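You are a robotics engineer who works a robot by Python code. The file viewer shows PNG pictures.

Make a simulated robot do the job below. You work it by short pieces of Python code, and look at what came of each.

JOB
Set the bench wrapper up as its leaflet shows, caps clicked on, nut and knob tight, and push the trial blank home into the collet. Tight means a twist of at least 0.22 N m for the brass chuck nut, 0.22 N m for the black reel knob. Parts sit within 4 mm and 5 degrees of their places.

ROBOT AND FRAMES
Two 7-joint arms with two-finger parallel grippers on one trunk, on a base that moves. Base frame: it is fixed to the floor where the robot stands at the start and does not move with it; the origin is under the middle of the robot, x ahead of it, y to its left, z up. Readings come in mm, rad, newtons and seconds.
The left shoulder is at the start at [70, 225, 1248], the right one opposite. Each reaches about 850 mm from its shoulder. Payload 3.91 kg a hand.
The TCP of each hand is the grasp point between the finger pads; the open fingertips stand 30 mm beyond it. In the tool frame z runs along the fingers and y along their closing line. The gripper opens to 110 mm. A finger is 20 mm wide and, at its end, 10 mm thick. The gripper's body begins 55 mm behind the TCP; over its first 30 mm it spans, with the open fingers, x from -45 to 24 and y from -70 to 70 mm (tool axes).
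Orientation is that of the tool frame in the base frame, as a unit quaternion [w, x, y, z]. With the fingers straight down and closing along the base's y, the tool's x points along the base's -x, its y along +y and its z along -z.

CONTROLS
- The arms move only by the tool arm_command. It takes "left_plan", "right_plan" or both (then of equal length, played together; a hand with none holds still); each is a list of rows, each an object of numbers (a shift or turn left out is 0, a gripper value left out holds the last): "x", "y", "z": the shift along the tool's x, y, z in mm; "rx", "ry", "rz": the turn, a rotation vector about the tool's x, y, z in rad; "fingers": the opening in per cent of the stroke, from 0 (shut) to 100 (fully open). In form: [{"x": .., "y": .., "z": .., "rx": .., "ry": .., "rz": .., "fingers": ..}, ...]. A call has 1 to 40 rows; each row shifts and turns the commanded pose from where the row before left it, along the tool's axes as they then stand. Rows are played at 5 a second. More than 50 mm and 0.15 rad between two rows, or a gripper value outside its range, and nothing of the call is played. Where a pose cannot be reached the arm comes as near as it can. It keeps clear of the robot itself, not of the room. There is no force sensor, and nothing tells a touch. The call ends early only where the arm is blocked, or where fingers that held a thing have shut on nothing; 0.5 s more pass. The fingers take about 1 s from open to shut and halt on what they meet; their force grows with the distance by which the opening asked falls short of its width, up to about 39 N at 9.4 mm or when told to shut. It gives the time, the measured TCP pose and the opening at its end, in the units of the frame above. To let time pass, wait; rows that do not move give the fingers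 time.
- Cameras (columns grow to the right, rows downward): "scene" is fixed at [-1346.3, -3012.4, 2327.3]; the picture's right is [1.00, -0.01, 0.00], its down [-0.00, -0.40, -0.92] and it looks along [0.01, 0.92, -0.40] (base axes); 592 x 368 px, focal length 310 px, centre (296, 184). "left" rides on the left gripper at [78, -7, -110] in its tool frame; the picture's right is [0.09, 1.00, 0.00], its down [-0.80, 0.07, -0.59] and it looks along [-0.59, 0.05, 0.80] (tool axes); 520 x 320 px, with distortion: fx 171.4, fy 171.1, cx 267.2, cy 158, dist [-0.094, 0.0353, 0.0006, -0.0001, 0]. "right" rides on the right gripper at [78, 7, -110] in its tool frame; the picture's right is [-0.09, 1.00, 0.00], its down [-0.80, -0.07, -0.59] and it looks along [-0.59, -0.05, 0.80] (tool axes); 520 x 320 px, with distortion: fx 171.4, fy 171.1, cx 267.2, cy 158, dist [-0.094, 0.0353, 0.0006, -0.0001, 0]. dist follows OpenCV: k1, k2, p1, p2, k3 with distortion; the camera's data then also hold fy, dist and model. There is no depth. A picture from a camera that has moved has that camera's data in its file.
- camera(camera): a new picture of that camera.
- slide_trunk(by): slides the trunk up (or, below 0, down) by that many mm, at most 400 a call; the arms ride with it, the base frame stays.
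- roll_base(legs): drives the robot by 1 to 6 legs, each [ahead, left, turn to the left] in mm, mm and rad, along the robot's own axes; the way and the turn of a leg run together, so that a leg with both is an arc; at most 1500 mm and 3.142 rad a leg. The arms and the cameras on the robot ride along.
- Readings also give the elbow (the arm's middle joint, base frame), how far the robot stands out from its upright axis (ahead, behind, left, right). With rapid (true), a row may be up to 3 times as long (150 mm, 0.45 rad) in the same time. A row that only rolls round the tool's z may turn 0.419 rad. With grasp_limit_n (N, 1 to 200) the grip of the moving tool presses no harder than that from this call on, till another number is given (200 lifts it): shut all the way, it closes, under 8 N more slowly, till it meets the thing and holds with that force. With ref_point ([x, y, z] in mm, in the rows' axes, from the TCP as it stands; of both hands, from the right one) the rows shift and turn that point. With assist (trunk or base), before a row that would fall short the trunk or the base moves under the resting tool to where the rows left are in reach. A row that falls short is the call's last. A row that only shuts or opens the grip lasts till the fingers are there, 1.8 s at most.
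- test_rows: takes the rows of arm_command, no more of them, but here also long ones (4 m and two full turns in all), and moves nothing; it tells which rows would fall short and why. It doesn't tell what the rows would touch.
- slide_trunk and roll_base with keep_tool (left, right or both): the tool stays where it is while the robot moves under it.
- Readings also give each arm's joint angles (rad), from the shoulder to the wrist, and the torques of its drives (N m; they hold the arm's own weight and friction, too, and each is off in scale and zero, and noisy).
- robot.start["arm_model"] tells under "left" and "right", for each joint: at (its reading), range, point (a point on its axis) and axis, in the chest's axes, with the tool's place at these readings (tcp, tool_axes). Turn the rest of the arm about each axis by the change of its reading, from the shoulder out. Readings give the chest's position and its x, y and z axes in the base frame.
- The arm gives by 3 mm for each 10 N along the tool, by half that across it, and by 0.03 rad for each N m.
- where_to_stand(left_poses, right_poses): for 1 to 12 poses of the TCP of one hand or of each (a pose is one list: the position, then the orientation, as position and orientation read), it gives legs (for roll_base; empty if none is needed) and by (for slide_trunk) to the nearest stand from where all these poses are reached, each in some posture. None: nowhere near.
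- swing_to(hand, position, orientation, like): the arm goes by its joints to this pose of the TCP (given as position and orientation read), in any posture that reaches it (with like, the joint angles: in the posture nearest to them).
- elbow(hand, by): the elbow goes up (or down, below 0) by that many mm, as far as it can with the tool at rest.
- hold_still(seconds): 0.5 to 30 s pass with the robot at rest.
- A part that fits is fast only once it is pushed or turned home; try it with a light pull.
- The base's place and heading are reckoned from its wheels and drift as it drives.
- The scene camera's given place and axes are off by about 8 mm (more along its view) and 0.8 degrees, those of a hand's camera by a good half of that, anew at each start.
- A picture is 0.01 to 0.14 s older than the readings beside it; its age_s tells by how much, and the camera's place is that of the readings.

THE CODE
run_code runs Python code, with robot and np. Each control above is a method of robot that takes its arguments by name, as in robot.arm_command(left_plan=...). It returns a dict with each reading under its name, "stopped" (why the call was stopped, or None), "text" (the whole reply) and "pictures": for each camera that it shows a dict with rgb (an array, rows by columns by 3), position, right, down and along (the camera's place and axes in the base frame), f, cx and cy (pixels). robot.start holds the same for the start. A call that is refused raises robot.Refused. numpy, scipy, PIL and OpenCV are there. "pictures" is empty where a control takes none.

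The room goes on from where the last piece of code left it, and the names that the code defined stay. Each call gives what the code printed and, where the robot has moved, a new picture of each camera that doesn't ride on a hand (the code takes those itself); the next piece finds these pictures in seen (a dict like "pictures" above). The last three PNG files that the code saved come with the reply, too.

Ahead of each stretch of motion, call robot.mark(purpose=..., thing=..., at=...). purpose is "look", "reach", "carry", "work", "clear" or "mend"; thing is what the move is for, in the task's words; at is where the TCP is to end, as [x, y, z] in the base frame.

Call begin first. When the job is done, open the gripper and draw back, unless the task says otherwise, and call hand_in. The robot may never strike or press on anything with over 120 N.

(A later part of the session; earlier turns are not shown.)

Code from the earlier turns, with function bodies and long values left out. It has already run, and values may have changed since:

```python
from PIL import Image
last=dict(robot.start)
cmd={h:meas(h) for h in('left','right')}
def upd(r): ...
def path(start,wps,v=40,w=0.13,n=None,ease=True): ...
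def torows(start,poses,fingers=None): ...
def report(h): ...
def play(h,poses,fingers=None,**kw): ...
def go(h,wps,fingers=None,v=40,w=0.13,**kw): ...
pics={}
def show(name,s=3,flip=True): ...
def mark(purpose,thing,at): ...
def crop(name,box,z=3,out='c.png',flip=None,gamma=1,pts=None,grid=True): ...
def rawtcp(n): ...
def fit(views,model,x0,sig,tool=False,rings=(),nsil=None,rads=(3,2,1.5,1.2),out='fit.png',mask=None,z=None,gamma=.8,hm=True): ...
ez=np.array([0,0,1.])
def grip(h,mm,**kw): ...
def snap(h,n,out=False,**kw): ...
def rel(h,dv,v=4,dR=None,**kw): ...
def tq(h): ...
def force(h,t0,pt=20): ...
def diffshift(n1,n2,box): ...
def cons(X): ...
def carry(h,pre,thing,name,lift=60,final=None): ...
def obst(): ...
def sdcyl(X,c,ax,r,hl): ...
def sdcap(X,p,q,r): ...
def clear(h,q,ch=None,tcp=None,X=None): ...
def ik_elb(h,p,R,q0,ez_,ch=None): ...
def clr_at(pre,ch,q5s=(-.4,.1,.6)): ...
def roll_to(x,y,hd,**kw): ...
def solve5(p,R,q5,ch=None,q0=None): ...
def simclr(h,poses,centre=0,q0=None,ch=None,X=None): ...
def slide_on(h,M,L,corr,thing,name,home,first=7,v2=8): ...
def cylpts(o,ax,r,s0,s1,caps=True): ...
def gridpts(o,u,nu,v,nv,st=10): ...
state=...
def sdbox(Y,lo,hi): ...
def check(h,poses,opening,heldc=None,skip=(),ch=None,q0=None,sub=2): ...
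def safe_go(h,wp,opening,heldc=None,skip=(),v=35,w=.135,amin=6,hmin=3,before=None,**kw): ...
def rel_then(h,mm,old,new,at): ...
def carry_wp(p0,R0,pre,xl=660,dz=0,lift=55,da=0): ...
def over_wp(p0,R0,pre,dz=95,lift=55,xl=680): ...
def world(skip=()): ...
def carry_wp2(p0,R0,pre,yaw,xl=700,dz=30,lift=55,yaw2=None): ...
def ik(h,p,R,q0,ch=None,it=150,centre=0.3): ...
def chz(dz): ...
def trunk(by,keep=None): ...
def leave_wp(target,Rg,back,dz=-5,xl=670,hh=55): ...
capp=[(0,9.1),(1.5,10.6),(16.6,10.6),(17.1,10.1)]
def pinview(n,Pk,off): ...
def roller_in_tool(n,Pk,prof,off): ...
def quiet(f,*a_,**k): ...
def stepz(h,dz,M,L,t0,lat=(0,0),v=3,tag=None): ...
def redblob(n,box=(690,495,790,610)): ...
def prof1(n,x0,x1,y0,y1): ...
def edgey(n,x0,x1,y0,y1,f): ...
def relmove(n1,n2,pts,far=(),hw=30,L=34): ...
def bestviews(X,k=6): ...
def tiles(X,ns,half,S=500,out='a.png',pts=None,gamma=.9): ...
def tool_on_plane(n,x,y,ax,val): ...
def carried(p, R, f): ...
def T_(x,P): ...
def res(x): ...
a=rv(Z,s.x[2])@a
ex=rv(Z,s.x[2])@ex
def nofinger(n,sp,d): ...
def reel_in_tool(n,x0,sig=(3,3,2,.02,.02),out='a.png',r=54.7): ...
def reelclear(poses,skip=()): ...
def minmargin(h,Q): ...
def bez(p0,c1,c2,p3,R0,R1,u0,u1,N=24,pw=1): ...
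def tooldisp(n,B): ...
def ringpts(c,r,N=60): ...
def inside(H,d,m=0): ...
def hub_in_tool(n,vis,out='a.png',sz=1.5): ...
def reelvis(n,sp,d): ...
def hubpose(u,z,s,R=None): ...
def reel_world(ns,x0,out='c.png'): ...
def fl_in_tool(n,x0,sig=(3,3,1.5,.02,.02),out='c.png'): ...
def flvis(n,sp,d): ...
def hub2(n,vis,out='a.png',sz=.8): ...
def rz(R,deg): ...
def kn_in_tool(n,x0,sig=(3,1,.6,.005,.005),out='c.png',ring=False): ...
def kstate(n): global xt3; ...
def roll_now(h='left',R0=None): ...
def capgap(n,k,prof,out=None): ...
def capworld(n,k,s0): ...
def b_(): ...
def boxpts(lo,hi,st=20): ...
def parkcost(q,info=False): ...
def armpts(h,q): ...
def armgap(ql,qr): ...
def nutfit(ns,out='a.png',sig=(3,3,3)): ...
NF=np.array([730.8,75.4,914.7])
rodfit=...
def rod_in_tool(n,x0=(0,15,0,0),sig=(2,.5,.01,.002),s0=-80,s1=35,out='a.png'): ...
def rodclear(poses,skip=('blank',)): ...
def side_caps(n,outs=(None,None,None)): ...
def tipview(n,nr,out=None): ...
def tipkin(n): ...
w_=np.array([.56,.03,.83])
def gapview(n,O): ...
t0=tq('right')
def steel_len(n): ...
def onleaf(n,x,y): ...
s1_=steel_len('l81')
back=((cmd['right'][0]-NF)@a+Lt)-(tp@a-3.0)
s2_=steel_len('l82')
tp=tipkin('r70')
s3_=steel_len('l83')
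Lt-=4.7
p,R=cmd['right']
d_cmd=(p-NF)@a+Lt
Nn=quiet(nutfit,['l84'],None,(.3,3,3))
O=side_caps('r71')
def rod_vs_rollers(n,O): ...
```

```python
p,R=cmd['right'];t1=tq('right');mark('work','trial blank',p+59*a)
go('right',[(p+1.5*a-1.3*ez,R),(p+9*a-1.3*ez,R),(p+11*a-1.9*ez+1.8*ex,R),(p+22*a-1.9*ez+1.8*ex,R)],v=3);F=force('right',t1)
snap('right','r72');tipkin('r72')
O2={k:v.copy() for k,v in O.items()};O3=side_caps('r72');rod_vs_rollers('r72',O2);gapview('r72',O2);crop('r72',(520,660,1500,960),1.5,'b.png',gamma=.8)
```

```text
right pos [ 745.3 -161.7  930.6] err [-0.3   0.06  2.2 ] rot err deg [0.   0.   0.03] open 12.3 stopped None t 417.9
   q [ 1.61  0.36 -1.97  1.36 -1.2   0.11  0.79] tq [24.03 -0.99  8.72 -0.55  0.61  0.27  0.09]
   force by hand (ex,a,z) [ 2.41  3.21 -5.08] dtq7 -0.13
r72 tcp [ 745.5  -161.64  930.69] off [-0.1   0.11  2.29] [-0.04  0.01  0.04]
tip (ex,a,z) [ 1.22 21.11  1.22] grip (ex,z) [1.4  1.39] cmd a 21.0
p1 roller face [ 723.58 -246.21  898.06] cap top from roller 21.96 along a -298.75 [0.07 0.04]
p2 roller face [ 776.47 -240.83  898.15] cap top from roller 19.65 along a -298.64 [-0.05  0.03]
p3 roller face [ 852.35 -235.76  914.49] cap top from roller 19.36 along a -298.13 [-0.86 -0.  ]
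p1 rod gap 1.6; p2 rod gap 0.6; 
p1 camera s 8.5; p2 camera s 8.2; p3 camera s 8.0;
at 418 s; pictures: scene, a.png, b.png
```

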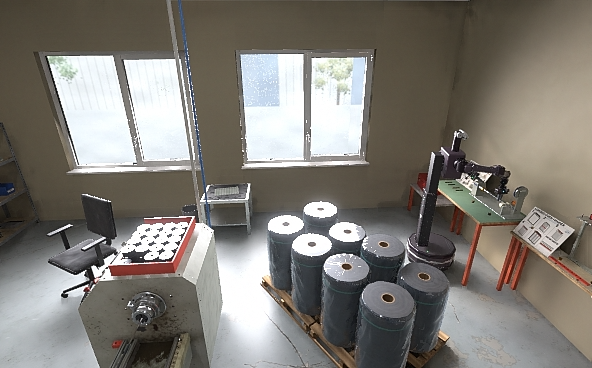

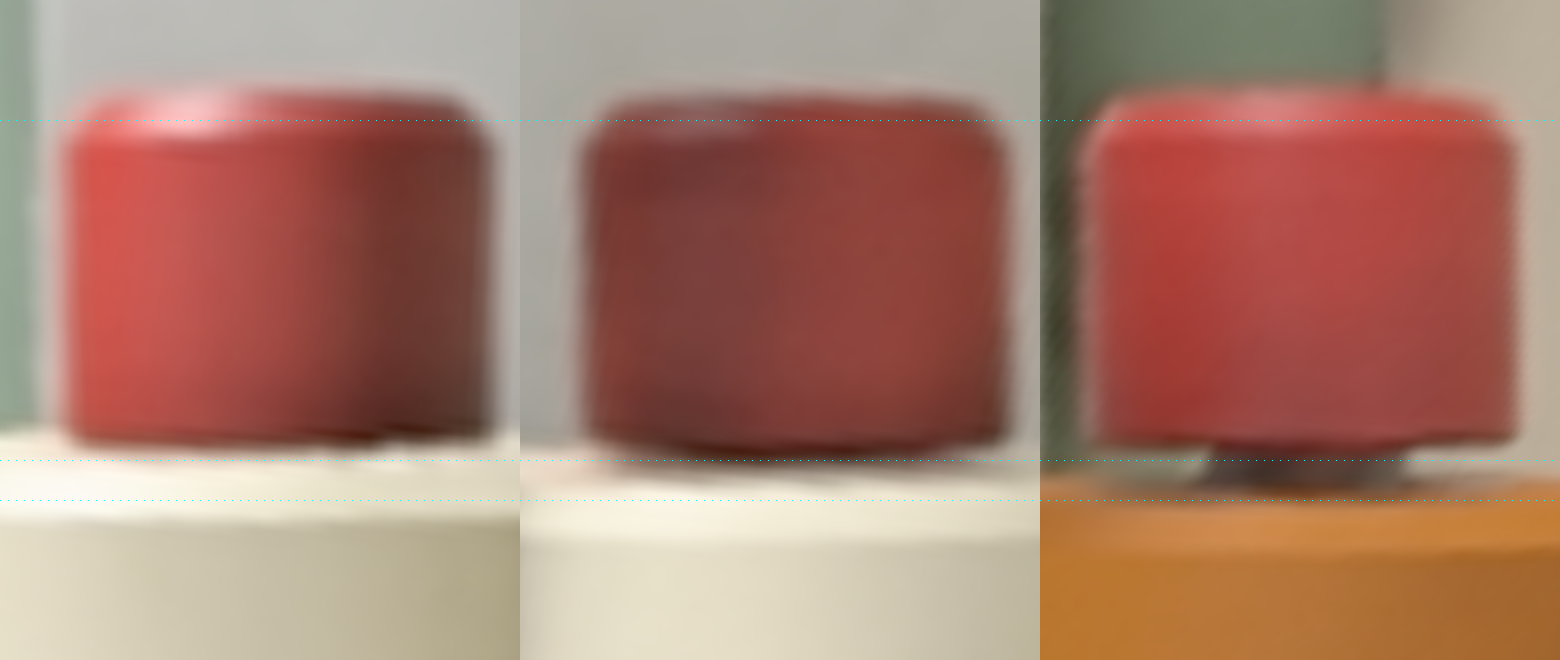

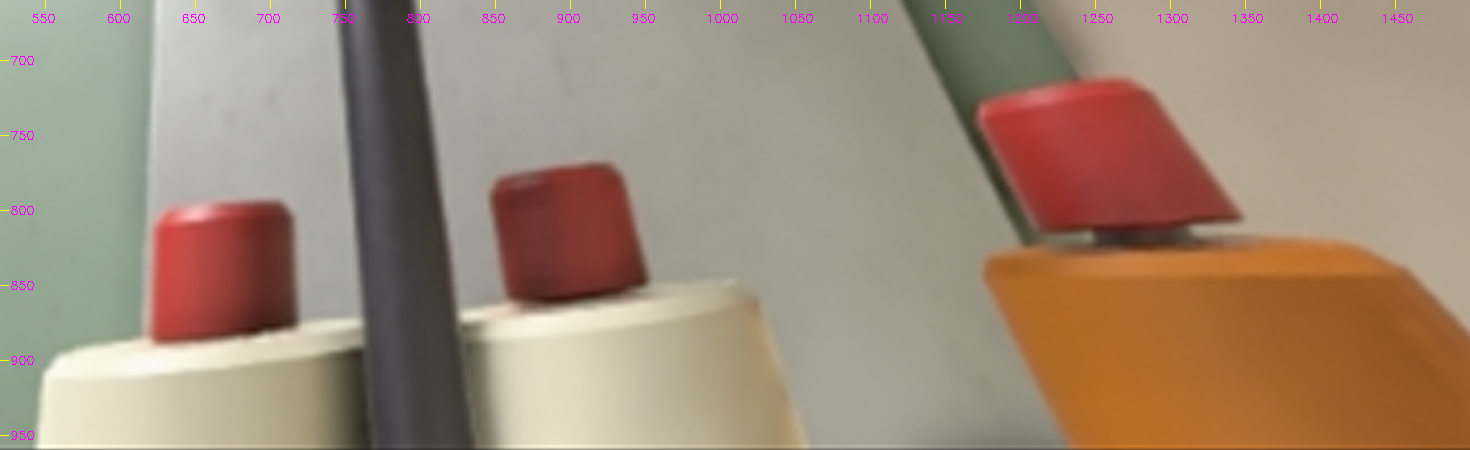

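```python
rel('right',6*a,v=3);F=force('right',t1)
snap('right','r73');tipkin('r73');gapview('r73',O2);crop('r73',(520,660,1500,960),1.5,'b.png',gamma=.8)
def captops(n):
    o=[]
    for k in('p1','p2','p3'):
        y=quiet(fit,[n],lambda y:(O2[k]+y[0]*a+y[1]*ex+.3*ez,-a,capp),[19.5,0],[3,2],rads=(4,3,2,1.5,1),out=None,mask=lambda n,sp,d:sp[:,0]<2);o.append((O2[k]+y[0]*a-NF)@a)
    return np.round(np.array(o)-o[0],2)
print();[print(n,captops(n)) for n in('r59','r60','r61','r62','r71','r72','r73')]
```

```text
right pos [ 744.1 -156.7  930. ] err [-1.17 -0.93  1.6 ] rot err deg [-0.08  0.08  0.03] open 12.3 stopped None t 418.8
   q [ 1.6   0.35 -1.96  1.36 -1.21  0.1   0.81] tq [23.23 -2.58  9.   -0.87  0.97  0.14  0.13]
   force by hand (ex,a,z) [ 3.66  3.95 -6.82] dtq7 -0.09
r73 tcp [ 744.45 -157.24  930.28] off [-0.82 -1.47  1.88] [-0.13  0.06 -0.  ]
tip (ex,a,z) [ 0.59 25.54  0.4 ] grip (ex,z) [0.58 0.98] cmd a 27.0
p1 camera s 13.1; p2 camera s 12.8; p3 camera s 12.6; 
r59 [0.   0.32 0.74]
r60 [0.   0.29 0.73]
r61 [0.   0.18 0.52]
r62 [0.   0.25 0.73]
r71 [0.   0.27 0.65]
r72 [0.   0.16 0.55]
r73 [0.   0.11 0.5 ]
at 419 s; pictures: scene, a.png, b.png
```

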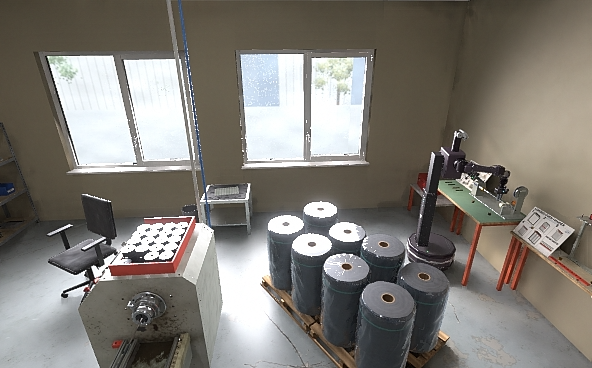

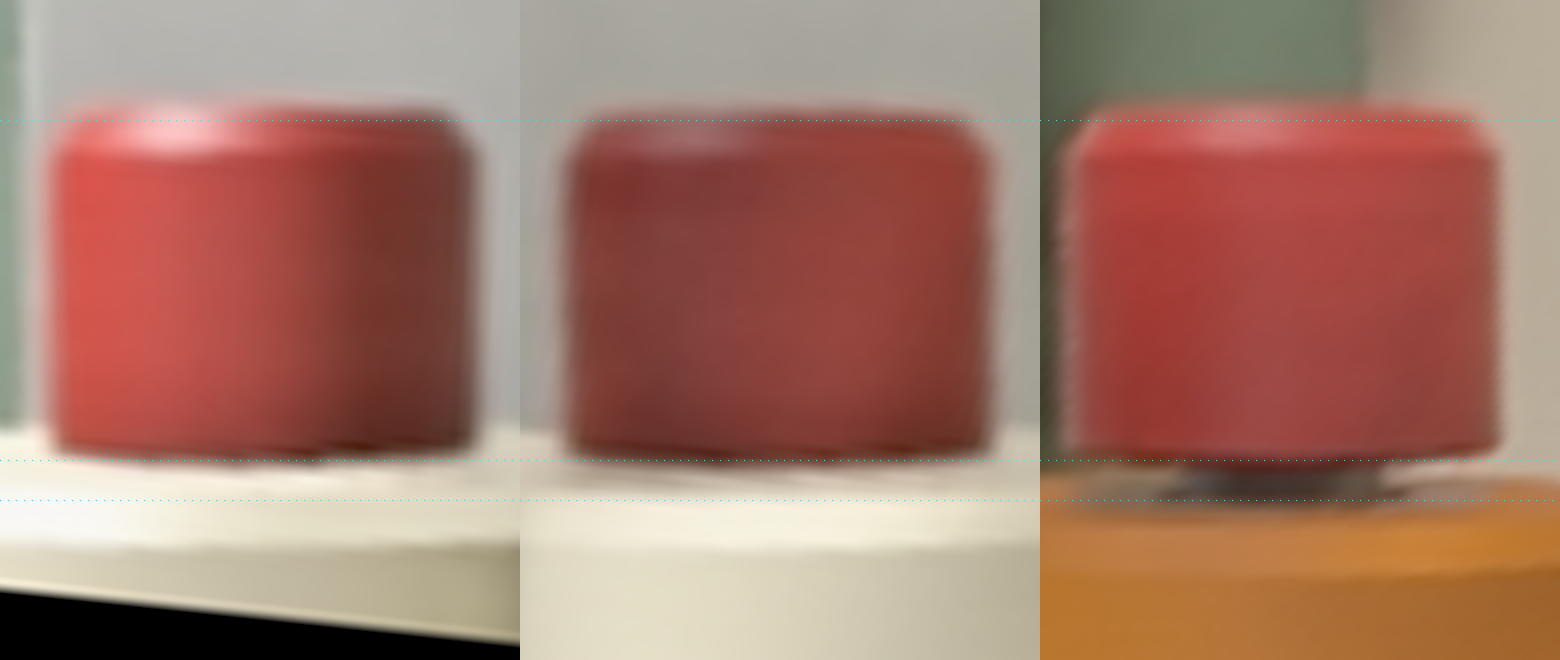

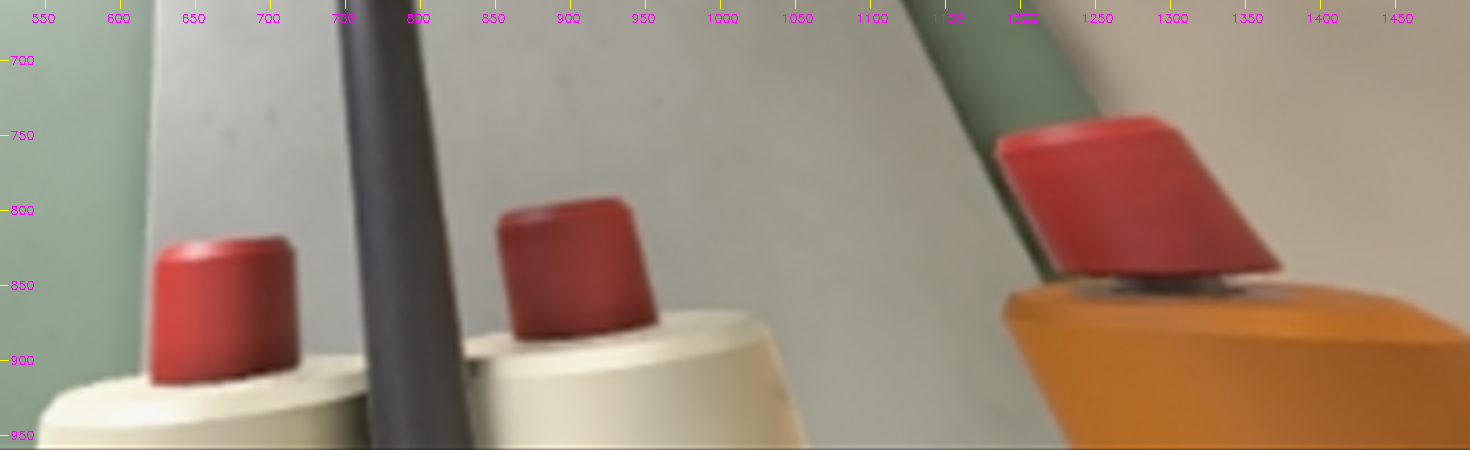

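```python
p,R=cmd['right']
go('right',[(p+2.2*ez-1.6*ex,R),(p+2.2*ez-1.6*ex+3*a,R)],v=2.5) if False else None
poses=[(p+2.0*ez-1.6*ex,R),(p+2.0*ez-1.6*ex+2*a,R)]+path((p+2.0*ez-1.6*ex+2*a,R),[(p+2.0*ez-1.6*ex+27*a,R)],7)+[(p+2.0*ez-1.6*ex+s_*a,R) for s_ in(29,30.5)]
play('right',poses);F=force('right',t0)
def rodpos(n):
    quiet(snap,'left',n);quiet(snap,'right','r'+n);tp=quiet(tipkin,'r'+n)
    sn=diffshift('l81',n,(380,490,520,640));sr=diffshift('l81',n,(545,630,615,700));dd=(sr[0]-sn[0]+np.array([.244,.203])*sn[0])@np.array([.75,.66])/2.1 if sn and sr else np.nan
    print(n,'cmd %.1f'%((cmd['right'][0]-NF)@a+Lt),'kin depth %.1f'%(tp@a),'steel out',steel_len(n),'out from the firm stop %.2f'%dd,'F %.1f'%(quiet(force,'right',t0)@a));return dd
rodpos('b0')
for i,st in enumerate((2.5,3,5)):
    quiet(rel,'right',st*a,v=2.5);rodpos('b%d'%(i+1))
```

```text
right pos [ 742.8 -125.4  930.6] err [0.84 0.01 0.2 ] rot err deg [0.   0.   0.03] open 12.3 stopped None t 420.9
   q [ 1.59  0.28 -1.94  1.35 -1.22  0.09  0.86] tq [26.35 -1.28  9.6  -1.56  0.07  0.16  0.11]
   force by hand (ex,a,z) [1.7  0.05 2.62] dtq7 -0.01
b0 cmd 57.5 kin depth 58.0 steel out 44.08 out from the firm stop -0.13 F 0.1
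b1 cmd 60.0 kin depth 58.0 steel out 43.93 out from the firm stop 0.04 F 2.4
b2 cmd 63.0 kin depth 58.0 steel out 43.91 out from the firm stop 0.29 F 8.2
b3 cmd 68.0 kin depth 58.2 steel out 44.29 out from the firm stop 0.32 F 14.3
at 423 s; pictures: scene
```

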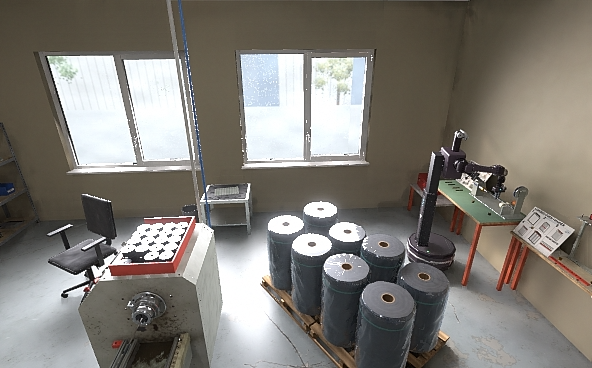

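```python
rel('right',-8*a-.6*ez,v=4);force('right',t0)
state['blank']='in';END=NF-(499.3-56.5)*a
p,R=cmd['right'];pre=END-(10+9)*a+[0,0,17]+1.0*ex
w1=p+24*ez
wp=[(w1,R)]+bez(w1,w1+35*ez-62*ex-25*a,pre+55*ez-55*ex-20*a,pre,R,R,0,1)
poses=path(cmd['right'],wp,30,.1);print(len(poses));cl_=check('right',poses[2:-1],30,q0=last['right_joint angles'],skip=('blank',));Q=simclr('right',poses)[1];print(minmargin('right',Q),Q[-1])
RODP=cylpts(NF,-a,6.1,0,442.8);print([round(float(sdbox((RODP-p_)@R_,[-10,-25 if i>1 else -10,-55],[10,25 if i>1 else 10,30]).min())) for i,(p_,R_) in enumerate(poses)])
print(robot.test_rows(right_plan=torows(cmd['right'],poses))['text'])
```

```text
right pos [ 742.6 -125.2  930.8] err [ 0.78 -2.29  1.  ] rot err deg [-0.81 -0.02 -0.13] open 12.3 stopped None t 423.8
   q [ 1.59  0.28 -1.93  1.35 -1.23  0.08  0.87] tq [25.3  -2.94 10.88  0.6   1.1   0.82  0.02]
   force by hand (ex,a,z) [1.42 5.   1.2 ] dtq7 -0.10
13
  check: arm 65.0 @ 10 65.0 @ 10 of 20 {'finger': (22.1, 'w1', 11), 'body': (36.8, 'disc', 14), 'cam': (57.6, 'flange', 0)} q end [ 1.66  0.69 -2.07  1.17 -1.18  0.23  0.28] margin 0.20
0.18506238927229268 [ 1.63  0.65 -2.07  1.1  -1.17  0.25  0.27]
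[-7, 11, 18, 25, 29, 31, 31, 29, 25, 18, 6, 9, 9]
every row is in reach
at 424 s; pictures: scene
```

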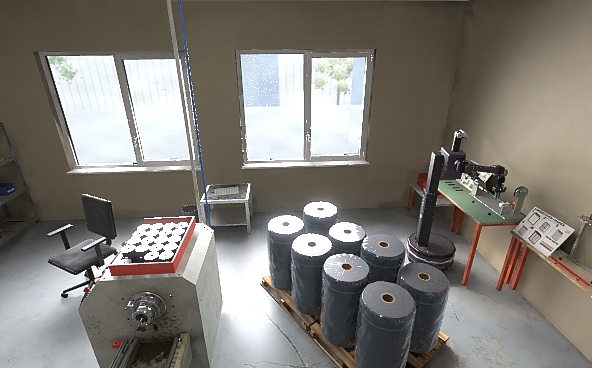

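```python
pre=END-(10+12)*a+[0,0,17]+1.0*ex
wp=[(w1,R)]+bez(w1,w1+35*ez-62*ex-25*a,pre+58*ez-55*ex-32*a,pre,R,R,0,1)
def b_():
    mark('clear','trial blank',w1);grip('right',32,grasp_limit_n=200);rodpos('b4');mark('reach','far end of the trial blank',pre+12*a)
ok=safe_go('right',wp,32,skip=('blank',),v=26,before=b_,fingers={3:0})
if ok:
    snap('right','r74',out=True);rodpos('b5');show('b5')
    P,R_=rawtcp('r74');xb=rodfit(['r74'],END,a,15,45,6.1,out=None,sig=(3,.3,.003,.002,.2));print('end in tool',R_.T@(END+xb[0]*ex-P))
```

```text
check: arm 66.0 @ 13 66.0 @ 13 of 30 {'finger': (23.8, 'w1', 17), 'body': (38.9, 'disc', 21), 'cam': (34.8, 'flange', 1)} q end [ 1.63  0.65 -2.08  1.09 -1.16  0.25  0.26] margin 0.23
right pos [ 742.8 -122.1  930.9] err [0.98 0.81 1.1 ] rot err deg [-0.24 -0.09 -0.13] open 32.7 stopped None t 424.9
   q [ 1.59  0.27 -1.93  1.35 -1.23  0.09  0.87] tq [24.34 -0.69  7.82 -1.31 -0.02  0.06  0.02]
b4 cmd 60.0 kin depth 60.9 steel out 43.99 out from the firm stop -0.06 F -0.6
right pos [ 759.3 -387.7  931.3] err [ 1.47  0.91 -0.4 ] rot err deg [-0.08  0.08  0.03] open 0.0 stopped None t 428.4
   q [ 1.67  0.64 -2.15  1.13 -1.12  0.28  0.3 ] tq [26.06 -0.78  7.02 -2.84  0.1   0.02  0.07]
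r74 tcp [ 758.33 -387.45  931.39] off [ 0.5   1.17 -0.31] [-0.08  0.03  0.01]
b5 cmd -206.2 kin depth -205.1 steel out 43.87 out from the firm stop 0.00 F -2.3
fit [0.  0.  0.  0.  6.1] sd [3.  0.3 0.  0.  0.2] rms px nan
yaw, pitch deg [0. 0.]
end in tool [-20.89   1.55  16.67]
at 428 s; pictures: scene, r74.png, b5.png
```

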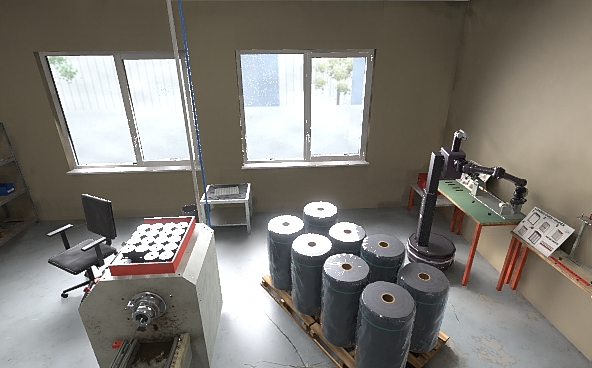

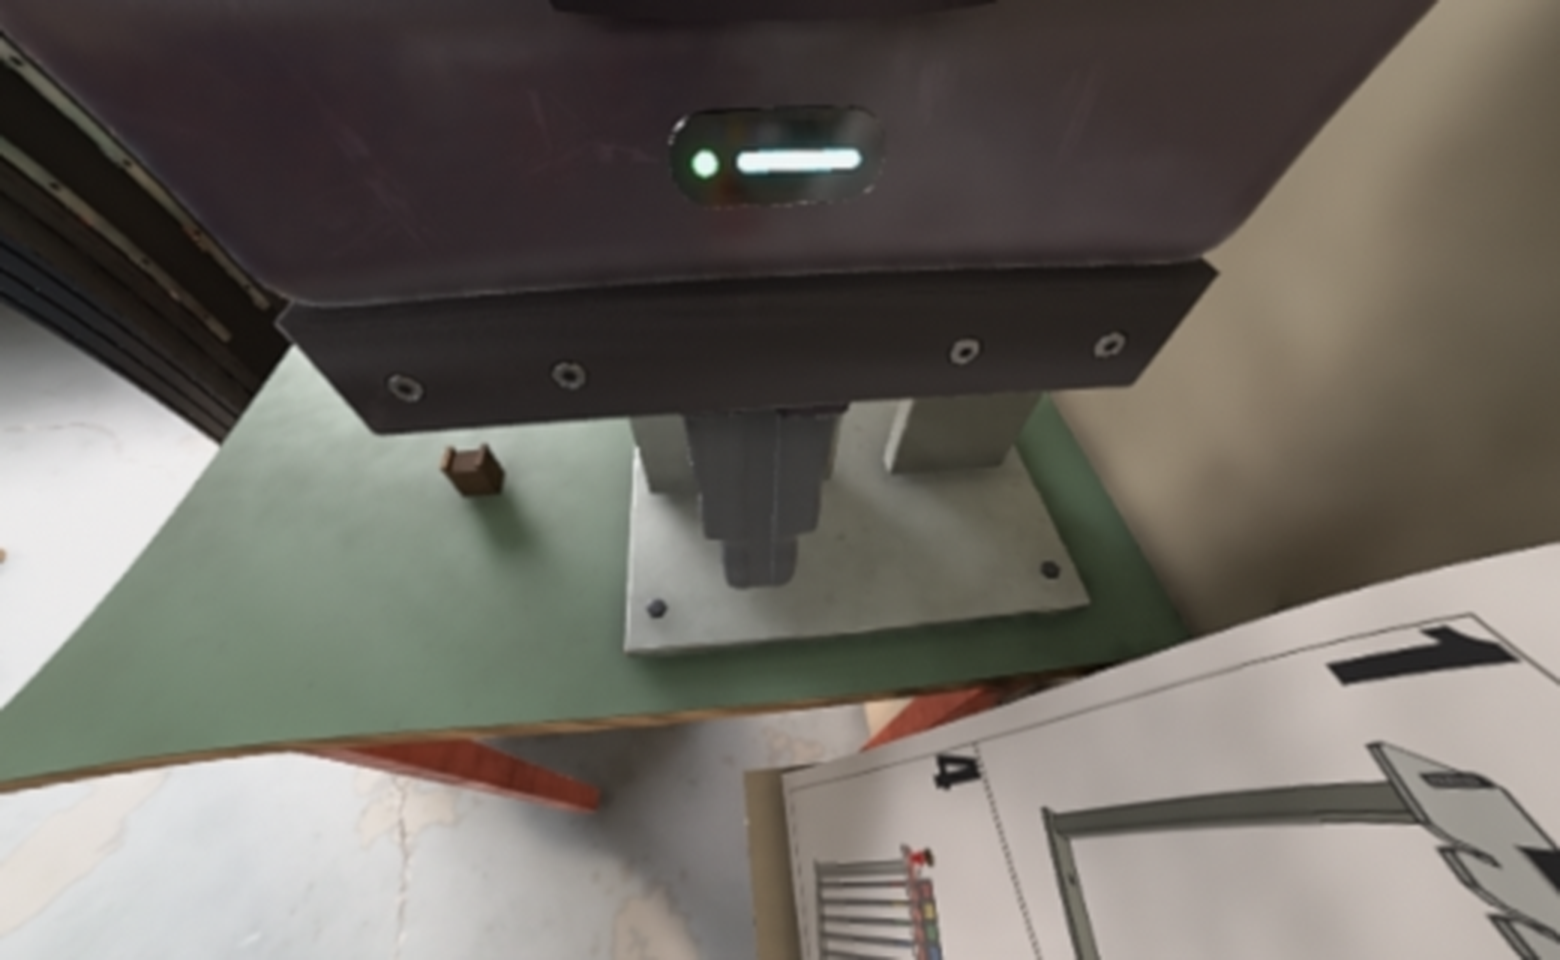

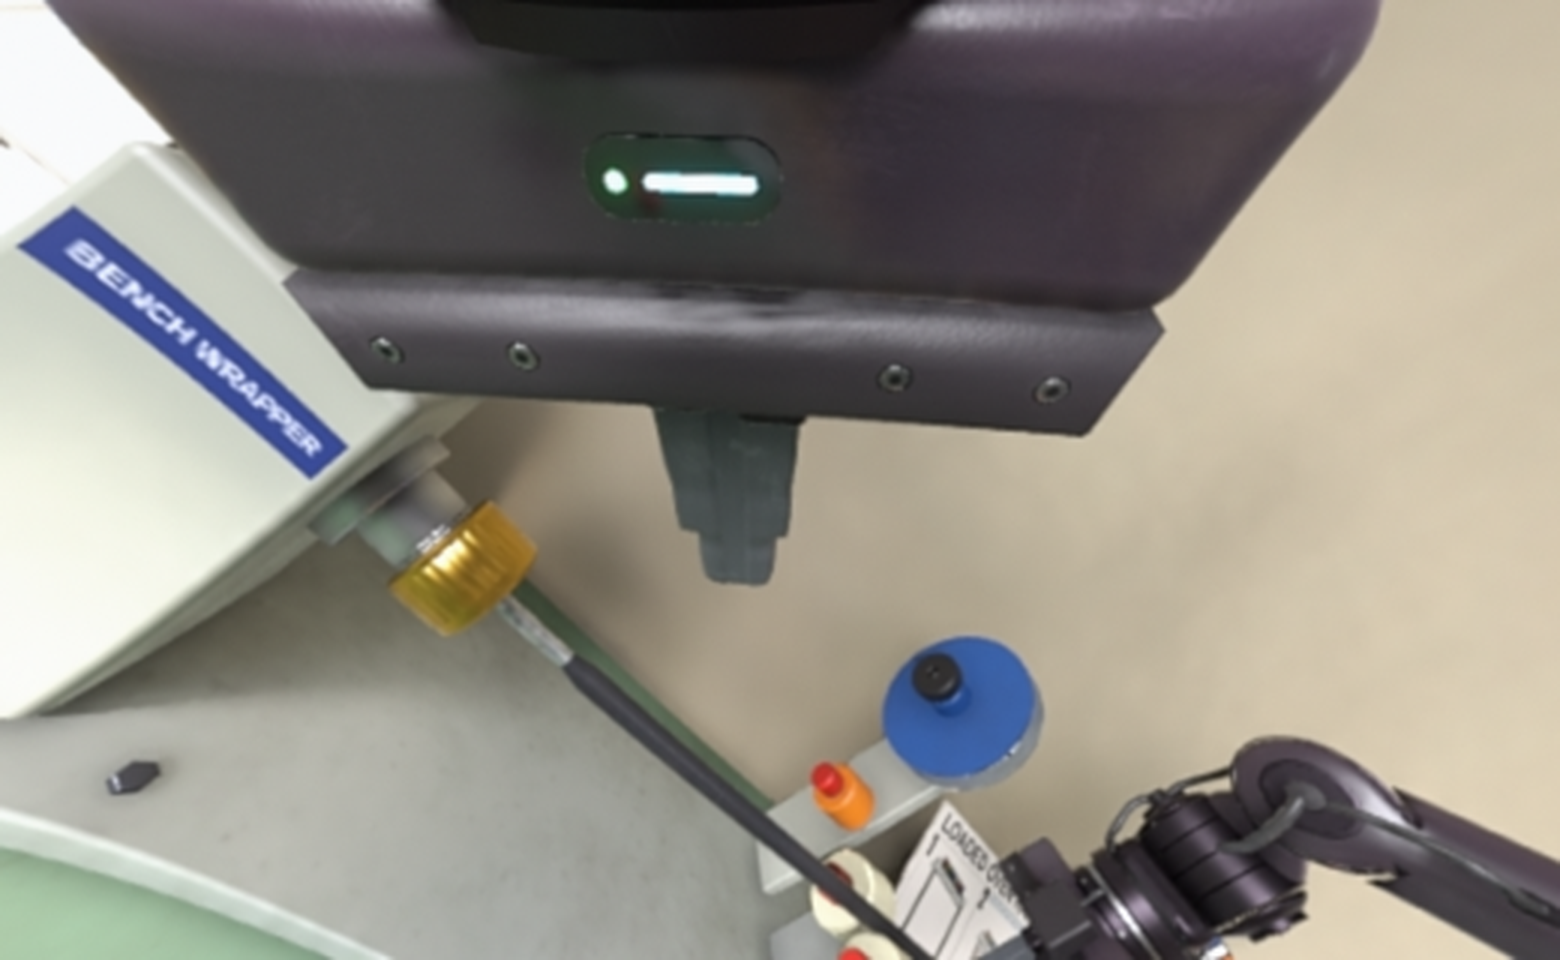

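```python
t0=tq('right');mark('work','trial blank',pre+12*a)
rel('right',18*a,v=4);F=force('right',t0);rodpos('b6')
if F@a>4 and np.hypot(F@ex,F[2])<6:
    rel('right',19*a,v=4);F=force('right',t0);rodpos('b7')
Image.fromarray(np.hstack([crop(n,(370,480,650,720),2.7,None) for n in('b5','b7' if 'b7' in pics else 'b6')])).save('b.png')
```

```text
right pos [ 757.4 -375.   931.2] err [ 0.58 -4.36 -0.5 ] rot err deg [-0.4  -0.25 -0.46] open 0.0 stopped None t 429.7
   q [ 1.67  0.64 -2.13  1.17 -1.13  0.25  0.35] tq [23.13 -6.86  9.61  1.93  0.27  1.56  0.04]
   force by hand (ex,a,z) [-1.9  8.6 -1.4] dtq7 -0.03
b6 cmd -188.2 kin depth -193.4 steel out 43.98 out from the firm stop 0.04 F 8.6
right pos [ 757.1 -374.5  931.2] err [  1.35 -22.83  -0.5 ] rot err deg [-2.1  -0.38 -1.59] open 0.0 stopped None t 431.1
   q [ 1.69  0.63 -2.15  1.21 -1.13  0.22  0.41] tq [ 16.03 -25.86  17.38  15.64   2.82   6.23  -0.02]
   force by hand (ex,a,z) [-2.36 35.79 -8.11] dtq7 -0.09
b7 cmd -169.2 kin depth -193.2 steel out 43.7 out from the firm stop 0.21 F 35.8
at 431 s; pictures: scene, b.png
```

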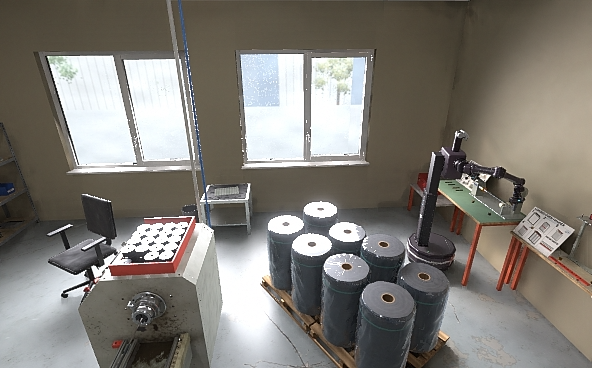

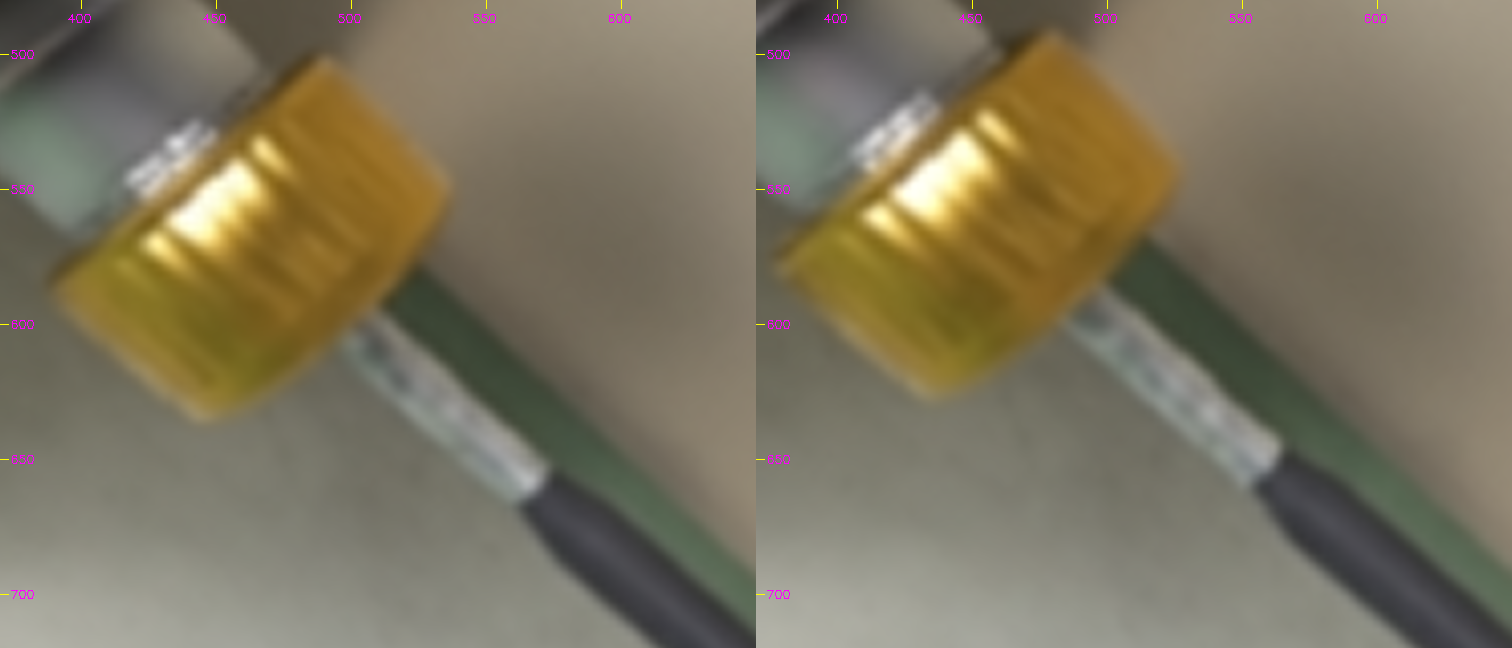

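```python
p,R=cmd['right'];w1=p-36*a;fin=np.array([640,-395,985.])
poses=path(cmd['right'],[(w1,R)],6,ease=False)+path((w1,R),bez(w1,w1-12*a+20*ez,fin+[40,-10,0],fin,R,R,0,1),28)
cl_=check('right',poses[6:],70,q0=last['right_joint angles'],skip=('blank',))
rr=torows(cmd['right'],poses,{7:70});rl=[{'z':0.} for _ in rr];rl[5]['fingers']=60/1.1
print(quiet(check,'left',[cmd['left']],60))
tr=robot.test_rows(left_plan=rl,right_plan=rr)['text'];print(tr)
if 'every row' in tr and min(cl_)>15:
    mark('clear','trial blank',fin+[0,0,90])
    r=robot.arm_command(left_plan=rl,right_plan=rr);upd(r);cmd['right']=poses[-1];report('right');report('left');rodpos('b8')
    trunk(90)
    snap('left','l90',out=True);snap('right','r90',out=True)
```

```text
check: arm 89.0 @ 0 89.0 @ 0 of 12 {'finger': (98.4, 'p2', 0), 'body': (65.6, 'disc', 0), 'cam': (134.7, 'disc', 0)} q end [ 1.91  1.06 -2.16  1.74 -1.26  0.11  0.42] margin 0.19
(np.float64(77.0), 35.8)
every row is in reach
right pos [ 638.2 -395.3  985.2] err [-1.8 -0.3  0.2] rot err deg [-0.17  0.16 -0.13] open 69.5 stopped None t 434.7
   q [ 1.92  1.07 -2.18  1.73 -1.26  0.12  0.41] tq [18.77 -4.4   8.6  -0.92 -0.06  0.03 -0.01]
left pos [ 665.9   64.9 1026.9] err [ 1.9 -1.1  1.9] rot err deg [-0.18  0.37  0.09] open 60.1 stopped None t 434.7
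   q [ 0.05  1.28 -0.77  2.41  0.06 -0.41  1.93] tq [6.08 6.71 5.82 5.37 1.6  0.58 0.03]
b8 cmd -206.0 kin depth -206.2 steel out 43.72 out from the firm stop -0.40 F 1.3
left pos [ 665.7   66.4 1115.8] err [1.7 0.4 0.8] rot err deg [-0.18  0.37  0.09] open 60.1 stopped None t 436.4
   q [ 0.04  1.28 -0.78  2.4   0.06 -0.4   1.93] tq [6.99 7.01 6.11 5.87 1.49 0.47 0.1 ]
   chest [241.6, 31.4, 1382.6]
l90 tcp [ 665.29   66.13 1115.99] off [1.29 0.13 0.99] [-0.22  0.3   0.05]
r90 tcp [ 638.1  -394.25 1075.14] off [-1.9   0.75  0.14] [-0.2   0.13 -0.17]
at 436 s; pictures: scene, l90.png, r90.png
```

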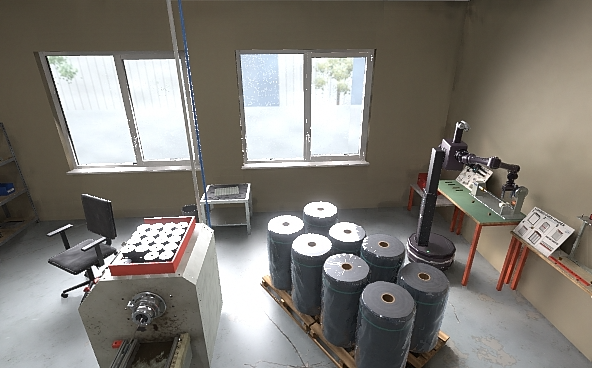

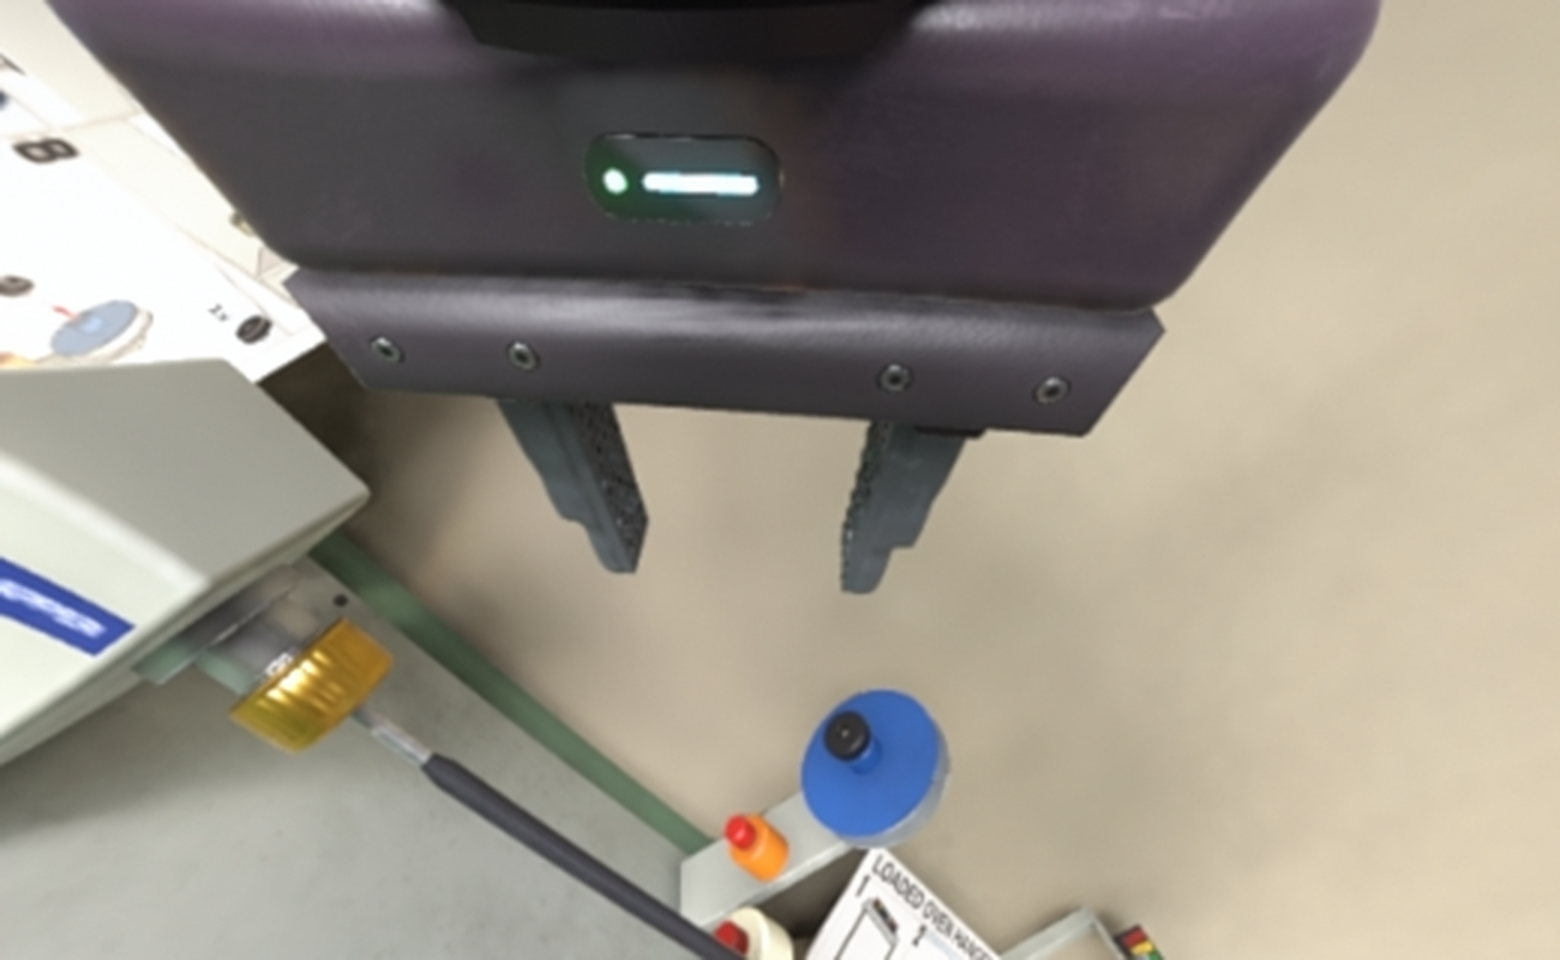

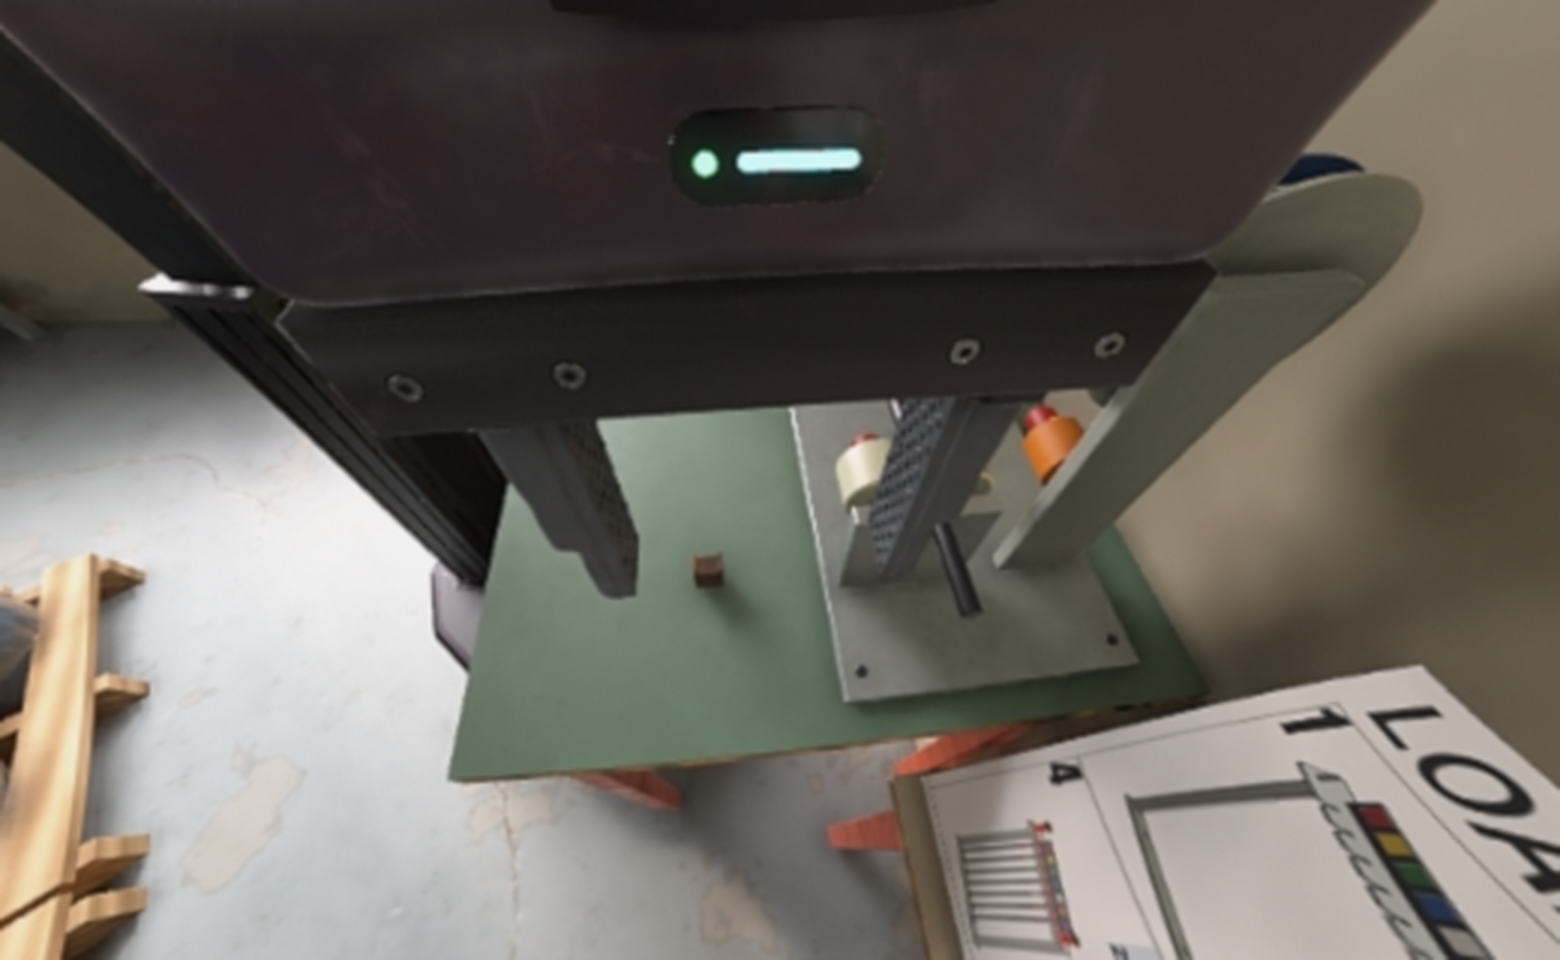

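Request:
hand_in()

```text
Handed in.
```

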